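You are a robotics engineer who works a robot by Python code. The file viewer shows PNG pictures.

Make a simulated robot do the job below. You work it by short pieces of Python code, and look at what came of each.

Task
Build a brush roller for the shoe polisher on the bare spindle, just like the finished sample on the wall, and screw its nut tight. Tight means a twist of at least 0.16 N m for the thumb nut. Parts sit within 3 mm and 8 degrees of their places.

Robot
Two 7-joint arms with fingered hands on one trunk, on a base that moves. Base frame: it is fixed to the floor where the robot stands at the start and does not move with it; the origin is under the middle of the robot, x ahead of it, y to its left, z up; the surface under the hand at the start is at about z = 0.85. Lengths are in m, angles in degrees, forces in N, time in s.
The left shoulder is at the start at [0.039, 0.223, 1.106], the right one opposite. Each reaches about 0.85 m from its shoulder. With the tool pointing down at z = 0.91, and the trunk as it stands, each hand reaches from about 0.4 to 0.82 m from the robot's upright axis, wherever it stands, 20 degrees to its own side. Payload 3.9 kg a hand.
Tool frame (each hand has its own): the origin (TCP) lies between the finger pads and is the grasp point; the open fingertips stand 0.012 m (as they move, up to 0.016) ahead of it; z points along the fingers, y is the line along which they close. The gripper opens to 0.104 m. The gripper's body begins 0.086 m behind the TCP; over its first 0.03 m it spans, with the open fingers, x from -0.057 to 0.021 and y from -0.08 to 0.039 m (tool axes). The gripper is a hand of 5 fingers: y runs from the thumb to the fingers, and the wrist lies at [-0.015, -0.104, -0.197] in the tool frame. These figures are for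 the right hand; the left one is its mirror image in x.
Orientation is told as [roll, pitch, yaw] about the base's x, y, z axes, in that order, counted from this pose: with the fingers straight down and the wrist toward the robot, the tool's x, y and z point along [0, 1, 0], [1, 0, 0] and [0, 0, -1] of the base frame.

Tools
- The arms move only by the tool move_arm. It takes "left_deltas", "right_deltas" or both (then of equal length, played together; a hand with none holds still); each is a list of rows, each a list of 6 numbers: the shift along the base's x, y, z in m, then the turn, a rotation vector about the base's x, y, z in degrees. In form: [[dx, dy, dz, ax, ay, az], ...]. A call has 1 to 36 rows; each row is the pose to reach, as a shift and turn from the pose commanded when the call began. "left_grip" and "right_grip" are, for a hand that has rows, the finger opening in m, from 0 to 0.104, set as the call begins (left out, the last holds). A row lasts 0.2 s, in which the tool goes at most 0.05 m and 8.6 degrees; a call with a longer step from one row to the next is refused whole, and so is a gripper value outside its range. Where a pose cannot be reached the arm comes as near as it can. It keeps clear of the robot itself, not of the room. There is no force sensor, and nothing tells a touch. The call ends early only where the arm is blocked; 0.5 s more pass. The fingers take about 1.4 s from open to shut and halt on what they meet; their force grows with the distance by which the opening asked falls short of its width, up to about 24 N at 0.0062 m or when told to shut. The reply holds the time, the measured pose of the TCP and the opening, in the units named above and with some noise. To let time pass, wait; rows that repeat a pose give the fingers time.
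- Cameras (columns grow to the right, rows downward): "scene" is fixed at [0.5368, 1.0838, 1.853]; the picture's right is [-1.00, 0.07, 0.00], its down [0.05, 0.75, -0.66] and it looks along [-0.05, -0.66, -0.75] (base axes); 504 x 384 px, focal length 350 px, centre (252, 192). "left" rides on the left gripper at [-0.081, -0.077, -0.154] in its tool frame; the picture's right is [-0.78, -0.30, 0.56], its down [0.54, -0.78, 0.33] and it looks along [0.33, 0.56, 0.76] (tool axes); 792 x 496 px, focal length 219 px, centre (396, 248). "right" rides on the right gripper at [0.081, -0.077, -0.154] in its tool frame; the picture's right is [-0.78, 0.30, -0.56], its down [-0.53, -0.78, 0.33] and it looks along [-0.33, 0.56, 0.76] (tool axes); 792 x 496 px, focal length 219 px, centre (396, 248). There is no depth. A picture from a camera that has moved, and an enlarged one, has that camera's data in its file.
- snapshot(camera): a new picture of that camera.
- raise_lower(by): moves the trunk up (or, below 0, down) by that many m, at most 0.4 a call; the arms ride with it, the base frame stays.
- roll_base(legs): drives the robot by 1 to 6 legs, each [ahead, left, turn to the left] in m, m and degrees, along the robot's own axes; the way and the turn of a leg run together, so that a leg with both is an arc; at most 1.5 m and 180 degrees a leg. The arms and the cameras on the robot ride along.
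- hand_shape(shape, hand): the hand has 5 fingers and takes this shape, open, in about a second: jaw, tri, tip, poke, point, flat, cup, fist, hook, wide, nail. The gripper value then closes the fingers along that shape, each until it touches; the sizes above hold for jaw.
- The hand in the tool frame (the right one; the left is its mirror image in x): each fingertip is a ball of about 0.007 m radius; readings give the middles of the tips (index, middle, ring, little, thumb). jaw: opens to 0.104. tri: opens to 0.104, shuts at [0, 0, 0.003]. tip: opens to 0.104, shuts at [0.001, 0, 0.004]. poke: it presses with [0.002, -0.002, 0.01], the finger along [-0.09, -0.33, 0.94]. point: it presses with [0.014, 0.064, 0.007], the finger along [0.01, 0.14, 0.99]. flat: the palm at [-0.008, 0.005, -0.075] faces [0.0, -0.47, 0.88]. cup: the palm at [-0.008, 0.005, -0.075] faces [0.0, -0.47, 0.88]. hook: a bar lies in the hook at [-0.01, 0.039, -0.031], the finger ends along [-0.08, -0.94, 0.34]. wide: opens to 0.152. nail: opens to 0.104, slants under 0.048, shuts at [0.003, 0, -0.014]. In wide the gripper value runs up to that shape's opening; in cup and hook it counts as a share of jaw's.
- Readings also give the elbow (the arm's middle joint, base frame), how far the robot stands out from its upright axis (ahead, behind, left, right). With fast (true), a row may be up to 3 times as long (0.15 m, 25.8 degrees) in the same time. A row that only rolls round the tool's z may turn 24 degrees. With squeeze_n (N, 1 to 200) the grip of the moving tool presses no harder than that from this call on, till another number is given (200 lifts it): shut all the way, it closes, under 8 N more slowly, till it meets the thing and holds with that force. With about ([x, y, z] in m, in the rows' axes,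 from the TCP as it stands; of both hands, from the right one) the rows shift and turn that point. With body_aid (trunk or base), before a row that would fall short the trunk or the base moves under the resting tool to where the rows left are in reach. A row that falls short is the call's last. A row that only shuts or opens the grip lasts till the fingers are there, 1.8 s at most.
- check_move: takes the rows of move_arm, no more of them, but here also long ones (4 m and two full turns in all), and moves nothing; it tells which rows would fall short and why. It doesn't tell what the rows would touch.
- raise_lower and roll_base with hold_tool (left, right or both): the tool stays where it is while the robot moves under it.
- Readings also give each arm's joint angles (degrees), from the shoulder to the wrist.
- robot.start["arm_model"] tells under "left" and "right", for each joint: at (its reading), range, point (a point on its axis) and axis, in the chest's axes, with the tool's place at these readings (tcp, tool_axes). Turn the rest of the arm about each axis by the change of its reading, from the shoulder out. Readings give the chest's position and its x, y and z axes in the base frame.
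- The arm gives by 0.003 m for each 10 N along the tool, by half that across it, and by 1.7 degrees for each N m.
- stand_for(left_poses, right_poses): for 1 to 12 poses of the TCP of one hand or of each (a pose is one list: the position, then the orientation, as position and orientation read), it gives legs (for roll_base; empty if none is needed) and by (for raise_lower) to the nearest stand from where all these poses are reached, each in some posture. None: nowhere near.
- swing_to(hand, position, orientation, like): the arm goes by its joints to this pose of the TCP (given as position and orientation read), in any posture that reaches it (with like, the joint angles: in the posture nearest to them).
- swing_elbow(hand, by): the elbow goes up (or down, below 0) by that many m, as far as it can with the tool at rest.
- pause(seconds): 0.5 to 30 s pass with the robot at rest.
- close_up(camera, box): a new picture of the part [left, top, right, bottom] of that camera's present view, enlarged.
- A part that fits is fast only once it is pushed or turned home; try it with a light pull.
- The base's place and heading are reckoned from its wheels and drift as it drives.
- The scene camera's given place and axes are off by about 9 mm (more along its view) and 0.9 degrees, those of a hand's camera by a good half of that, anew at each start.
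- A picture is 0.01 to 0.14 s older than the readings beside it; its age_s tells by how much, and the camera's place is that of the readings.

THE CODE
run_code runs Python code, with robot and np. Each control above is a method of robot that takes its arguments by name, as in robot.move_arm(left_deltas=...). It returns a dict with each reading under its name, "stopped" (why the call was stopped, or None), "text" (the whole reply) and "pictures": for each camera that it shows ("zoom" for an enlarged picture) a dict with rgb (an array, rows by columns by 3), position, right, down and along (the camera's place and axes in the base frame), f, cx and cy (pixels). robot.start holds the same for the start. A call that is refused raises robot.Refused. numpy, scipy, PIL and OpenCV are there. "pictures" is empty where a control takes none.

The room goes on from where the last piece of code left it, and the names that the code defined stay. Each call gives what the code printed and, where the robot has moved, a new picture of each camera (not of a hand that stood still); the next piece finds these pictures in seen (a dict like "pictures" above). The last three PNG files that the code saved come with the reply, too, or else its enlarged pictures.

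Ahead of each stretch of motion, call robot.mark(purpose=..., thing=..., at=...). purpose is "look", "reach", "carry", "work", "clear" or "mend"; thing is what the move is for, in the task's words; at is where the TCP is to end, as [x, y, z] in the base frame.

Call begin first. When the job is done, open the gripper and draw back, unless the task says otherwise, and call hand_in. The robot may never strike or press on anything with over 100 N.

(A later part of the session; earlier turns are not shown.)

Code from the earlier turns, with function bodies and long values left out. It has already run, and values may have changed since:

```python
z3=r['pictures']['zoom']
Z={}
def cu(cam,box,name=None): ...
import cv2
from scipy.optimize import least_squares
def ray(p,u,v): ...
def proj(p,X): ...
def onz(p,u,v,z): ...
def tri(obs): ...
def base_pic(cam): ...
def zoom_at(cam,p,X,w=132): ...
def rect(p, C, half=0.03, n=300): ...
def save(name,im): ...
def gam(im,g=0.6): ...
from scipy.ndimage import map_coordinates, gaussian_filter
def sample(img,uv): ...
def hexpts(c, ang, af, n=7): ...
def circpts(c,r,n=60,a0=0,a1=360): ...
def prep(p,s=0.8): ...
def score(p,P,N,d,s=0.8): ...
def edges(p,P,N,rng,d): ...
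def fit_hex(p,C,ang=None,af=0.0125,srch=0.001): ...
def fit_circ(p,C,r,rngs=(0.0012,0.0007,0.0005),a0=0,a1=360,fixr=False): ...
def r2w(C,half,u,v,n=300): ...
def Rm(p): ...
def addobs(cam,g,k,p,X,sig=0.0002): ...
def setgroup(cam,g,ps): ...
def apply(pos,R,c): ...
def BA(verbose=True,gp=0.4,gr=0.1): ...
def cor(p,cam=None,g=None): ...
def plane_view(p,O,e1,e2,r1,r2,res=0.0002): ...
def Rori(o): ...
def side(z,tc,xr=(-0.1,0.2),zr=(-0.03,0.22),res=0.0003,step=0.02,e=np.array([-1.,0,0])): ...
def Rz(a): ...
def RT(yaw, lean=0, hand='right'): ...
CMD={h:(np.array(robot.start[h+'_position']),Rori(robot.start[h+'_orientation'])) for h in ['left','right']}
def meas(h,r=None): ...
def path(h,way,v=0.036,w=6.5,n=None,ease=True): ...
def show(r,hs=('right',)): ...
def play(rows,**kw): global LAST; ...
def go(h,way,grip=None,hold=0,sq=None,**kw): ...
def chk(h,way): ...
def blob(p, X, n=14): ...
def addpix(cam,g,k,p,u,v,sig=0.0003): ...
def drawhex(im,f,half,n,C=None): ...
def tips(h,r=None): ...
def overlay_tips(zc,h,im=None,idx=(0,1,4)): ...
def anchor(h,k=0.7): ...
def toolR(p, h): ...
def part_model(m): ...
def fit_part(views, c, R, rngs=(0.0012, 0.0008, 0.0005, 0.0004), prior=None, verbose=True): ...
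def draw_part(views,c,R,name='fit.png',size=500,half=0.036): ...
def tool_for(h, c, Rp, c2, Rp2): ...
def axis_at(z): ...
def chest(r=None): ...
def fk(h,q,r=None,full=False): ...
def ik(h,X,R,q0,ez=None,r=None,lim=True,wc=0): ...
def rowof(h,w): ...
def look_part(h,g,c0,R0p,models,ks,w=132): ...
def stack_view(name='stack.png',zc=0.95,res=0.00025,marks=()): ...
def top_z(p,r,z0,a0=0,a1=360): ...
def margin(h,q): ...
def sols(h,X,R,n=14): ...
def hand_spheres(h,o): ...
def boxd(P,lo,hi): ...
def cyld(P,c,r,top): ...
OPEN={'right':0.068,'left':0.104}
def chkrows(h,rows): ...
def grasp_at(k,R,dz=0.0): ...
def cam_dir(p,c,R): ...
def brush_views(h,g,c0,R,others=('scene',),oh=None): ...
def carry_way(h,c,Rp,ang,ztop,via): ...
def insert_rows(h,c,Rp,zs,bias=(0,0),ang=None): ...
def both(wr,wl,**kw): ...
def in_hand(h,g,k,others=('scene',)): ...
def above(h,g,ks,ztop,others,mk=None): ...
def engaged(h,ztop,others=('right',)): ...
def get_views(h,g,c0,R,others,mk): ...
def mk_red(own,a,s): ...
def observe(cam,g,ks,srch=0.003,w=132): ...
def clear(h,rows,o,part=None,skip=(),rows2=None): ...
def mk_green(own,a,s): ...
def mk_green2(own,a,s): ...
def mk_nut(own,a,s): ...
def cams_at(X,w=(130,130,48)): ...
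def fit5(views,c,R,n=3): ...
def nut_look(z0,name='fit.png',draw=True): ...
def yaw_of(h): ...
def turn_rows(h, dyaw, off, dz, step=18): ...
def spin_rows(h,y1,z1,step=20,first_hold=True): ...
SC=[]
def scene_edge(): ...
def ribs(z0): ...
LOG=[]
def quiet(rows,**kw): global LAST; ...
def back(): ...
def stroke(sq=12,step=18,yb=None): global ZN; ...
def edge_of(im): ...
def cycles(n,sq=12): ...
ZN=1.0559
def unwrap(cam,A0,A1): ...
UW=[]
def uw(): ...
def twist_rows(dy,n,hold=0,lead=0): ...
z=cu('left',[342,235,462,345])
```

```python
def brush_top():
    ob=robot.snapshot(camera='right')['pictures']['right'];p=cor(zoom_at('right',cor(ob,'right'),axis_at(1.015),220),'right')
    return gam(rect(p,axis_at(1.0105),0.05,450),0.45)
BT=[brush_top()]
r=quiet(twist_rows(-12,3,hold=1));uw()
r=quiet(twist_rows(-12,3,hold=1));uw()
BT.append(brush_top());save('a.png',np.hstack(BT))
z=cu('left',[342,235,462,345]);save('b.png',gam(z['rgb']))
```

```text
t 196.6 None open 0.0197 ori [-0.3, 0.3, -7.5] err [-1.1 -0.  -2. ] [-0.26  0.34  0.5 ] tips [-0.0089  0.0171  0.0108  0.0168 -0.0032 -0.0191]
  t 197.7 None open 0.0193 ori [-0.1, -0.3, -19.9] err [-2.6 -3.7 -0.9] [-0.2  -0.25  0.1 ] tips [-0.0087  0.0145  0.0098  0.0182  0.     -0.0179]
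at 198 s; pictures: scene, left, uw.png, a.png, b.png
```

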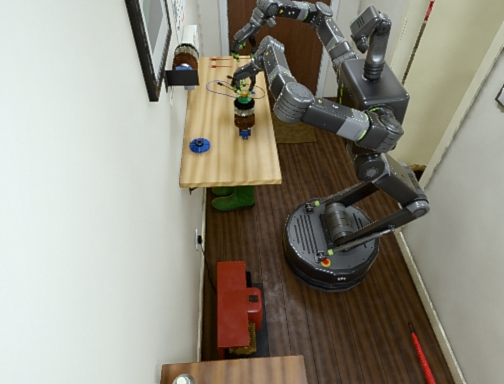

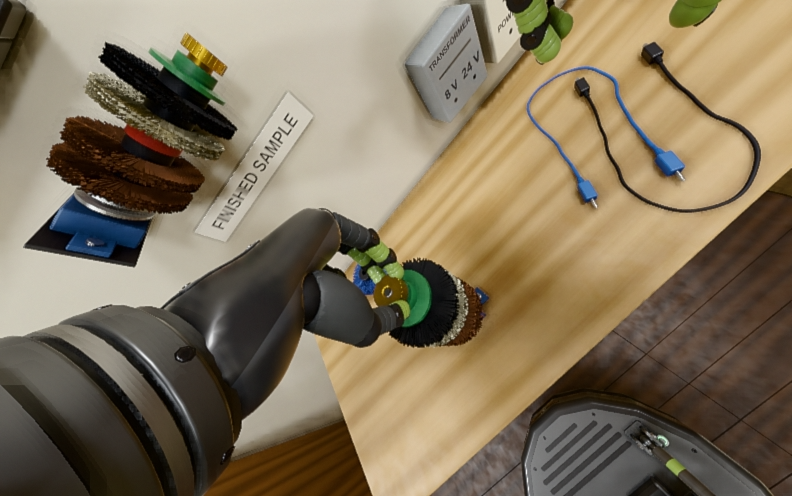

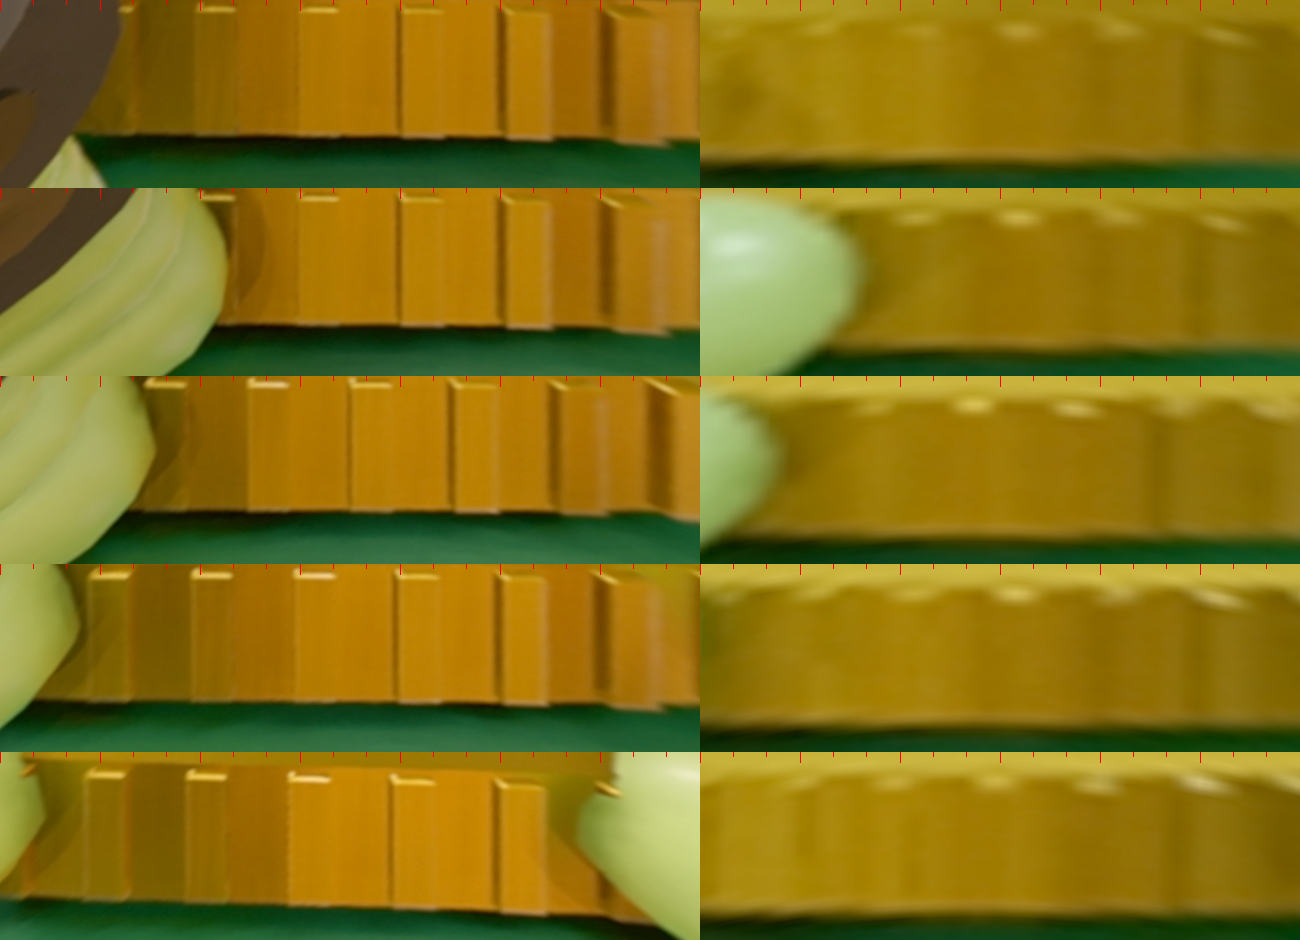

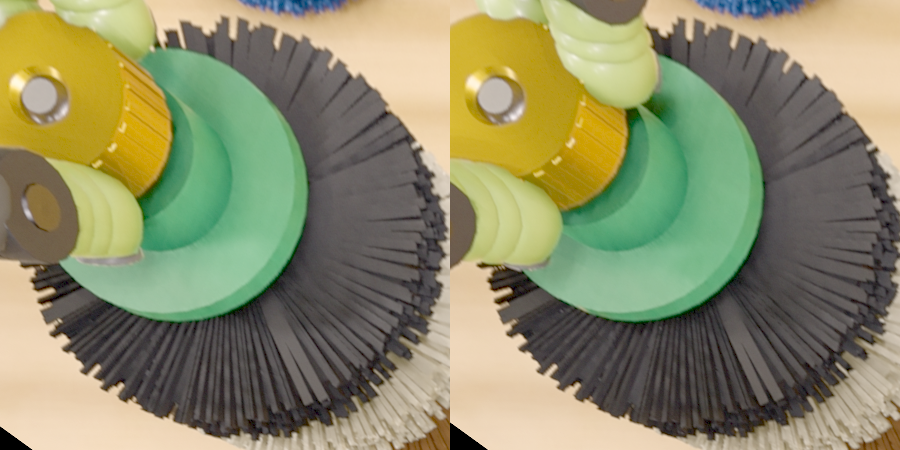

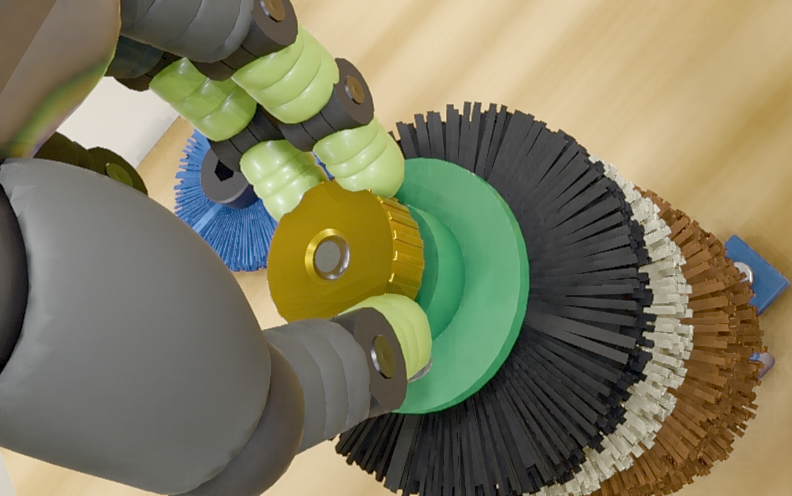

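```python
p,R=CMD['left']
way=[(p+[0.001,0.004,0.03],RT(-20,0,'left')),([0.475,-0.08,1.115],RT(-22,0,'left')),([0.47,0.08,1.11],RT(-28,0,'left'))]
rows=np.vstack([np.zeros(6),path('left',way,v=0.032)]);clear('left',rows,0.06);s=chkrows('left',rows);print(s)
if s.startswith('every'):
    robot.mark(purpose='clear',thing='thumb nut',at=[0.47,0.08,1.11])
    r=play({'left':rows},left_grip=0.07);OPEN['left']=0.07
    uw()
    vs=nut_look(1.056)
    ps=stack_view(zc=0.965)
```

```text
left 12 rows; clearance mm: {'spindle': (21, 1.25), 'stack': (17, 0.0), 'sample': (80, 6.0), 'wall': (195, 5.0), 'transf': (258, 0.0), 'other': (70, 2.0), 'parts': (211, 0.0)}
every row is in reach
t 201.8 stopped None base [-0.0057, 0.0029, -0.1] chest [-0.0007, -0.0015, 1.1115]
left [0.4686 0.08   1.1091] [-0.2, 0.2, -28.4] open 0.0685 err mm [-1.4 -0.  -0.9] deg [-0.08  0.27 -0.4 ] J [117.6, 38.9, -79.8, 107.1, 88.9, -80.0, 43.7] elbow [0.2825, 0.4092, 1.2123]
["left joints allow a turn about the tool's z of: [130.0, -150.0]"]
[('left', np.float64(1.0557), np.float64(0.09)), ('right', np.float64(1.0561), np.float64(0.05)), ('scene', np.float64(1.0567), np.float64(0.18))]
at 202 s; pictures: scene, left, uw.png, fit.png, stack.png
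```

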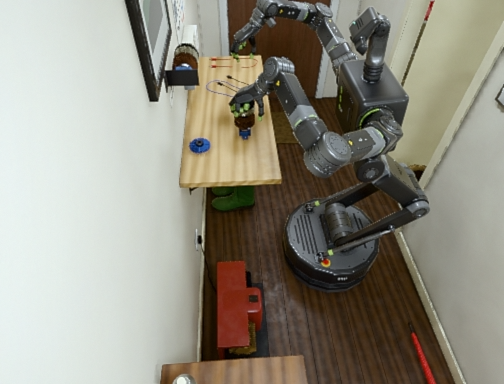

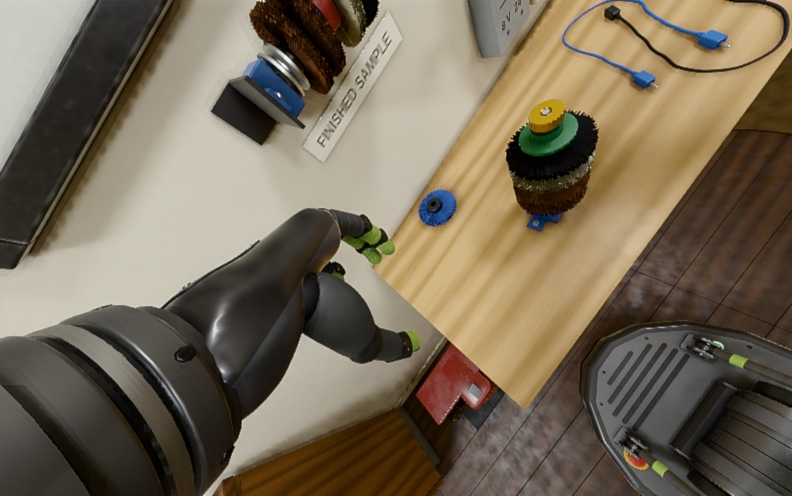

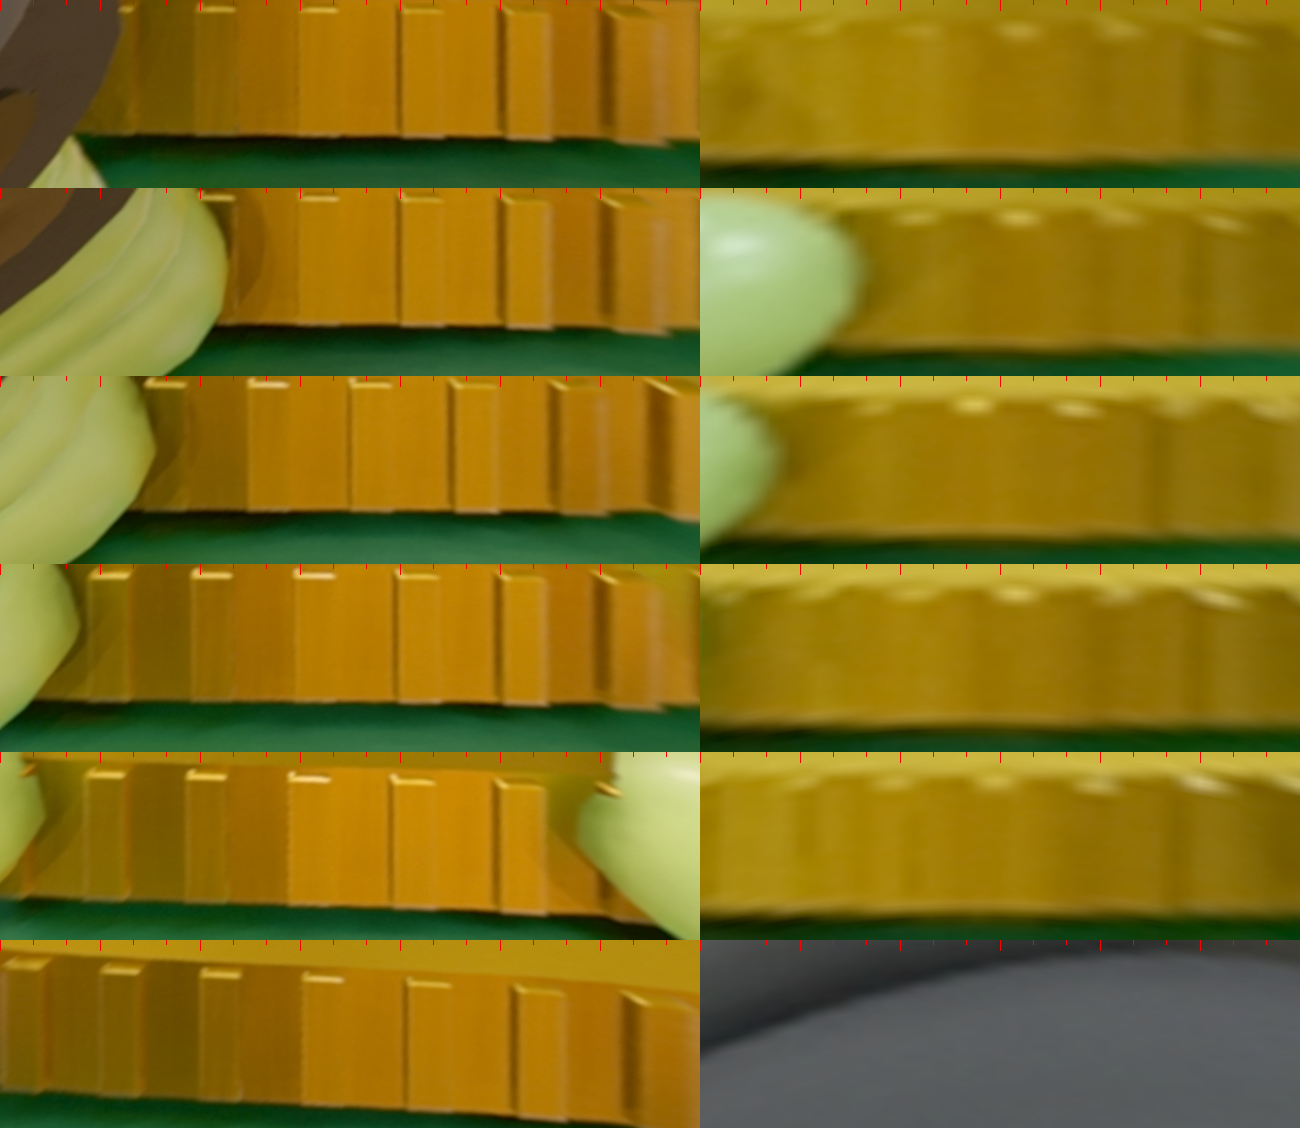

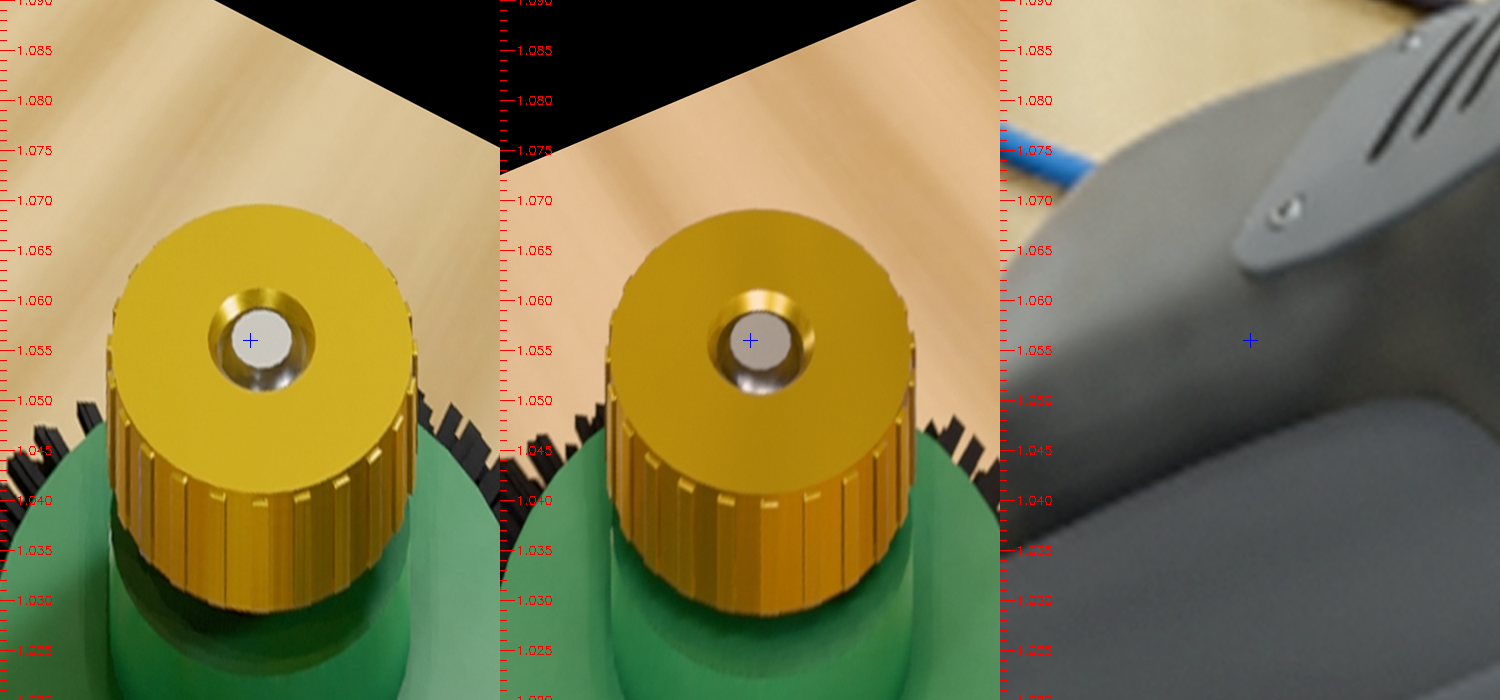

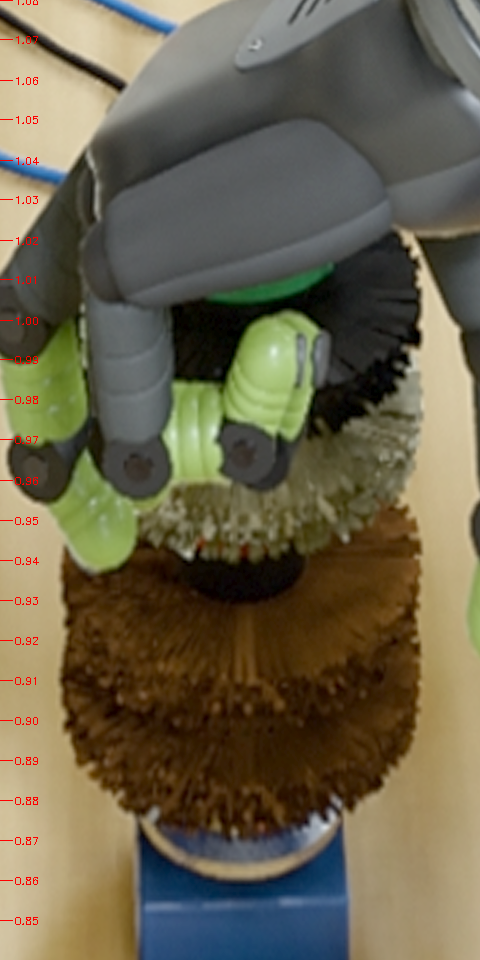

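```python
zb=cor(Z['b'],'left',0);zr=cor(z3,'right',0)
axd=Rz(-0.9)@np.array([0,-1.,0]);Rs=np.c_[np.cross([0,0,1.],axd),[0,0,1.],axd];Rs[:,0]=np.cross(Rs[:,1],Rs[:,2])
def ring_center(pics,c,R,r,arcs):
    c=np.array(c,float)
    for rng in (0.002,0.0012,0.0007,0.0005):
        D=[]
        for p,(a0,a1) in zip(pics,arcs):
            a=cam_dir(p,c,R);P,N=circpts([0,0,0],r,30,a+a0,a+a1);Pw=c+P@R.T;Nw=N@R.T
            # search along the axis or radius, whichever shows more
            t2=proj(p,Pw+np.cross(R[:,2],Nw)*1e-4)-proj(p,Pw);n2=np.c_[-t2[:,1],t2[:,0]];n2/=np.linalg.norm(n2,axis=1)[:,None]
            uv=proj(p,Pw);px=rng*p['f']/np.linalg.norm(c-p['position']);ts=np.linspace(-px,px,41);g=prep(p)
            G=np.array([np.linalg.norm(sample(g,uv+n2*(t+.8))-sample(g,uv+n2*(t-.8)),axis=1) for t in ts]);D.append((p,P,uv+n2*ts[G.argmax(0)][:,None],n2))
        o=least_squares(lambda x:np.concatenate([((proj(p,c+x/1e3+P@R.T)-uv)*n2).sum(1) for p,P,uv,n2 in D]),np.zeros(3),loss='cauchy',f_scale=0.7);c=c+o.x/1e3
    return c
X,e=tri([(zr,630,364),(zb,578,107)]);print(X,e)
cn=ring_center([zr,zb],onz(zr,630,364,X[2]) if False else X,Rs,0.0148,[(-180,180),(-70,70)])
cg=ring_center([zr,zb],cn-axd*0.018,Rs,0.015,[(-80,80),(-70,70)]);cf_=ring_center([zr,zb],cn-axd*0.030,Rs,0.027,[(-80,80),(-70,70)])
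print('sample: nut top - green top',(cn-cg)@axd,' nut top - flange face',(cn-cf_)@axd)
ims=[]
for p in (zr,zb):
    im=gam(p['rgb']).copy()
    for cc,rr_ in ((cn,0.0148),(cg,0.015),(cf_,0.027),(cn,0.003)):
        P,N=circpts([0,0,0],rr_,40)
        for u,v in proj(p,cc+P@Rs.T): cv2.circle(im,(int(u),int(v)),0,(255,0,0),-1)
    u,v=proj(p,cg)[0].astype(int);im=np.pad(im,((150,150),(150,150),(0,0)));ims.append(cv2.resize(im[v+20:v+280,u+20:u+280],None,fx=2.5,fy=2.5,interpolation=cv2.INTER_CUBIC))
save('a.png',np.hstack(ims))
vl,vr,_=cams_at(axis_at(1.04),(130,130,44));I=np.eye(3)
bn=ring_center([vr,vl],axis_at(1.056),I,0.0148,[(-180,180),(-180,180)]);bg=ring_center([vr,vl],bn-[0,0,0.018],I,0.015,[(-50,50),(-50,50)]);bf=ring_center([vr,vl],bn-[0,0,0.030],I,0.027,[(-80,80),(-80,80)])
print('built: nut top - green top',(bn-bg)[2],' nut top - flange face',(bn-bf)[2])
ob=robot.snapshot(camera='right')['pictures']['right'];save('b.png',gam(zoom_at('right',cor(ob,'right'),axis_at(0.98),290)['rgb'],0.8))
save('c.png',cu('scene',[170,50,290,195])['rgb'])
```

```text
[ 0.6723 -0.2161  1.214 ] [1.3, 1.3]
sample: nut top - green top 0.01595769006099567  nut top - flange face 0.03067182056319202
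built: nut top - green top 0.0163907859207566  nut top - flange face 0.02955259742486227
at 202 s; pictures: a.png, b.png, c.png
```

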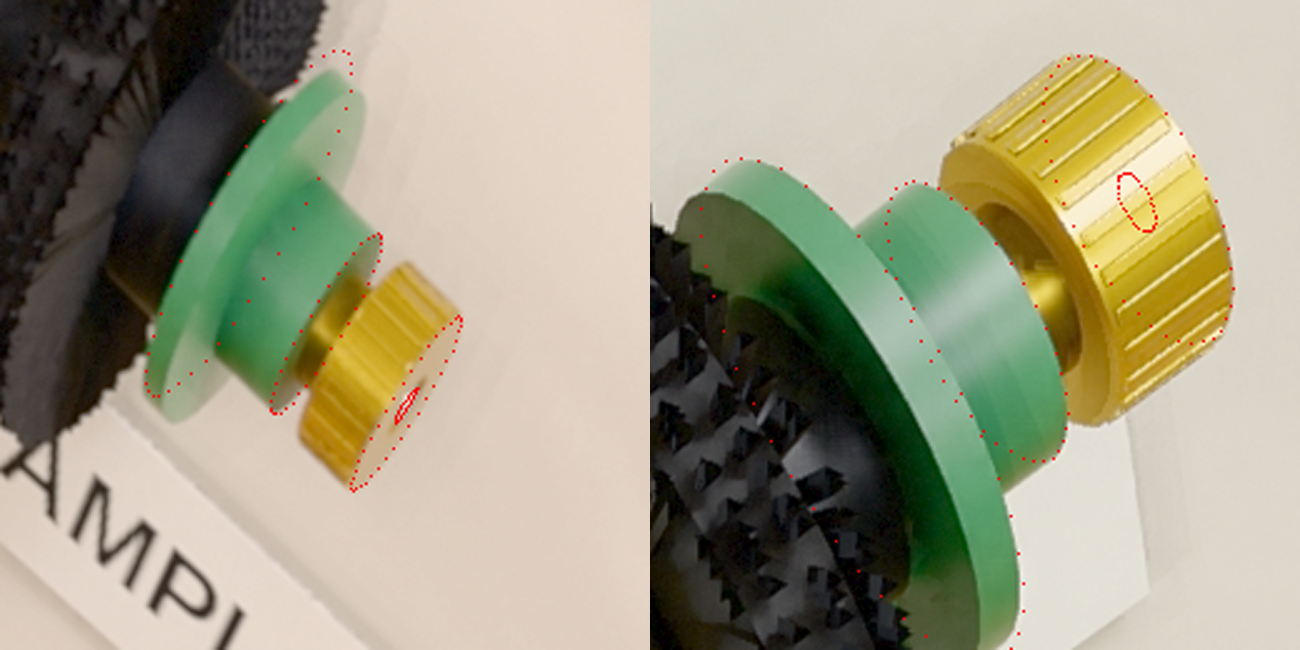

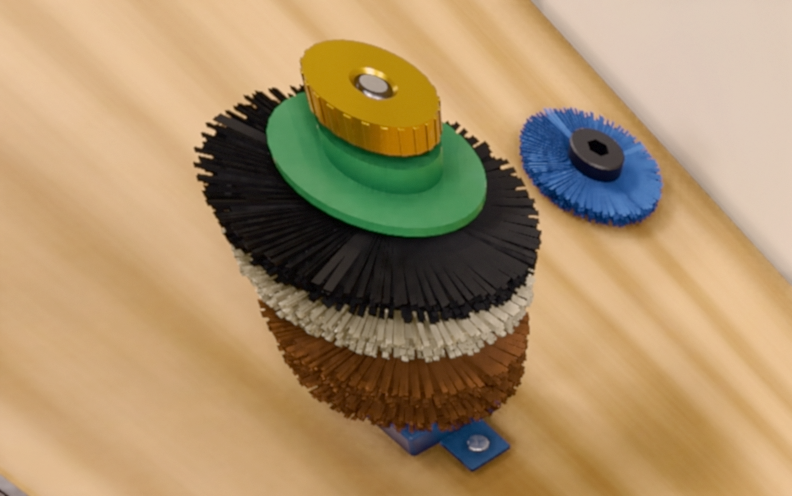

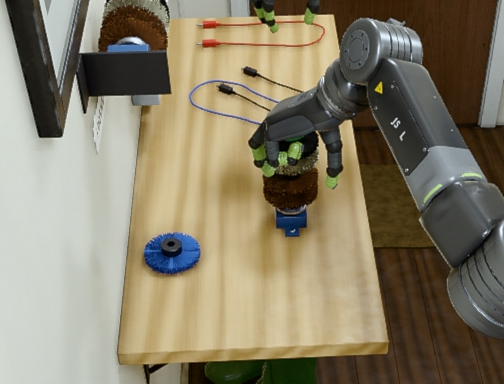

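Request:
hand_in()

```text
Handed in.
```

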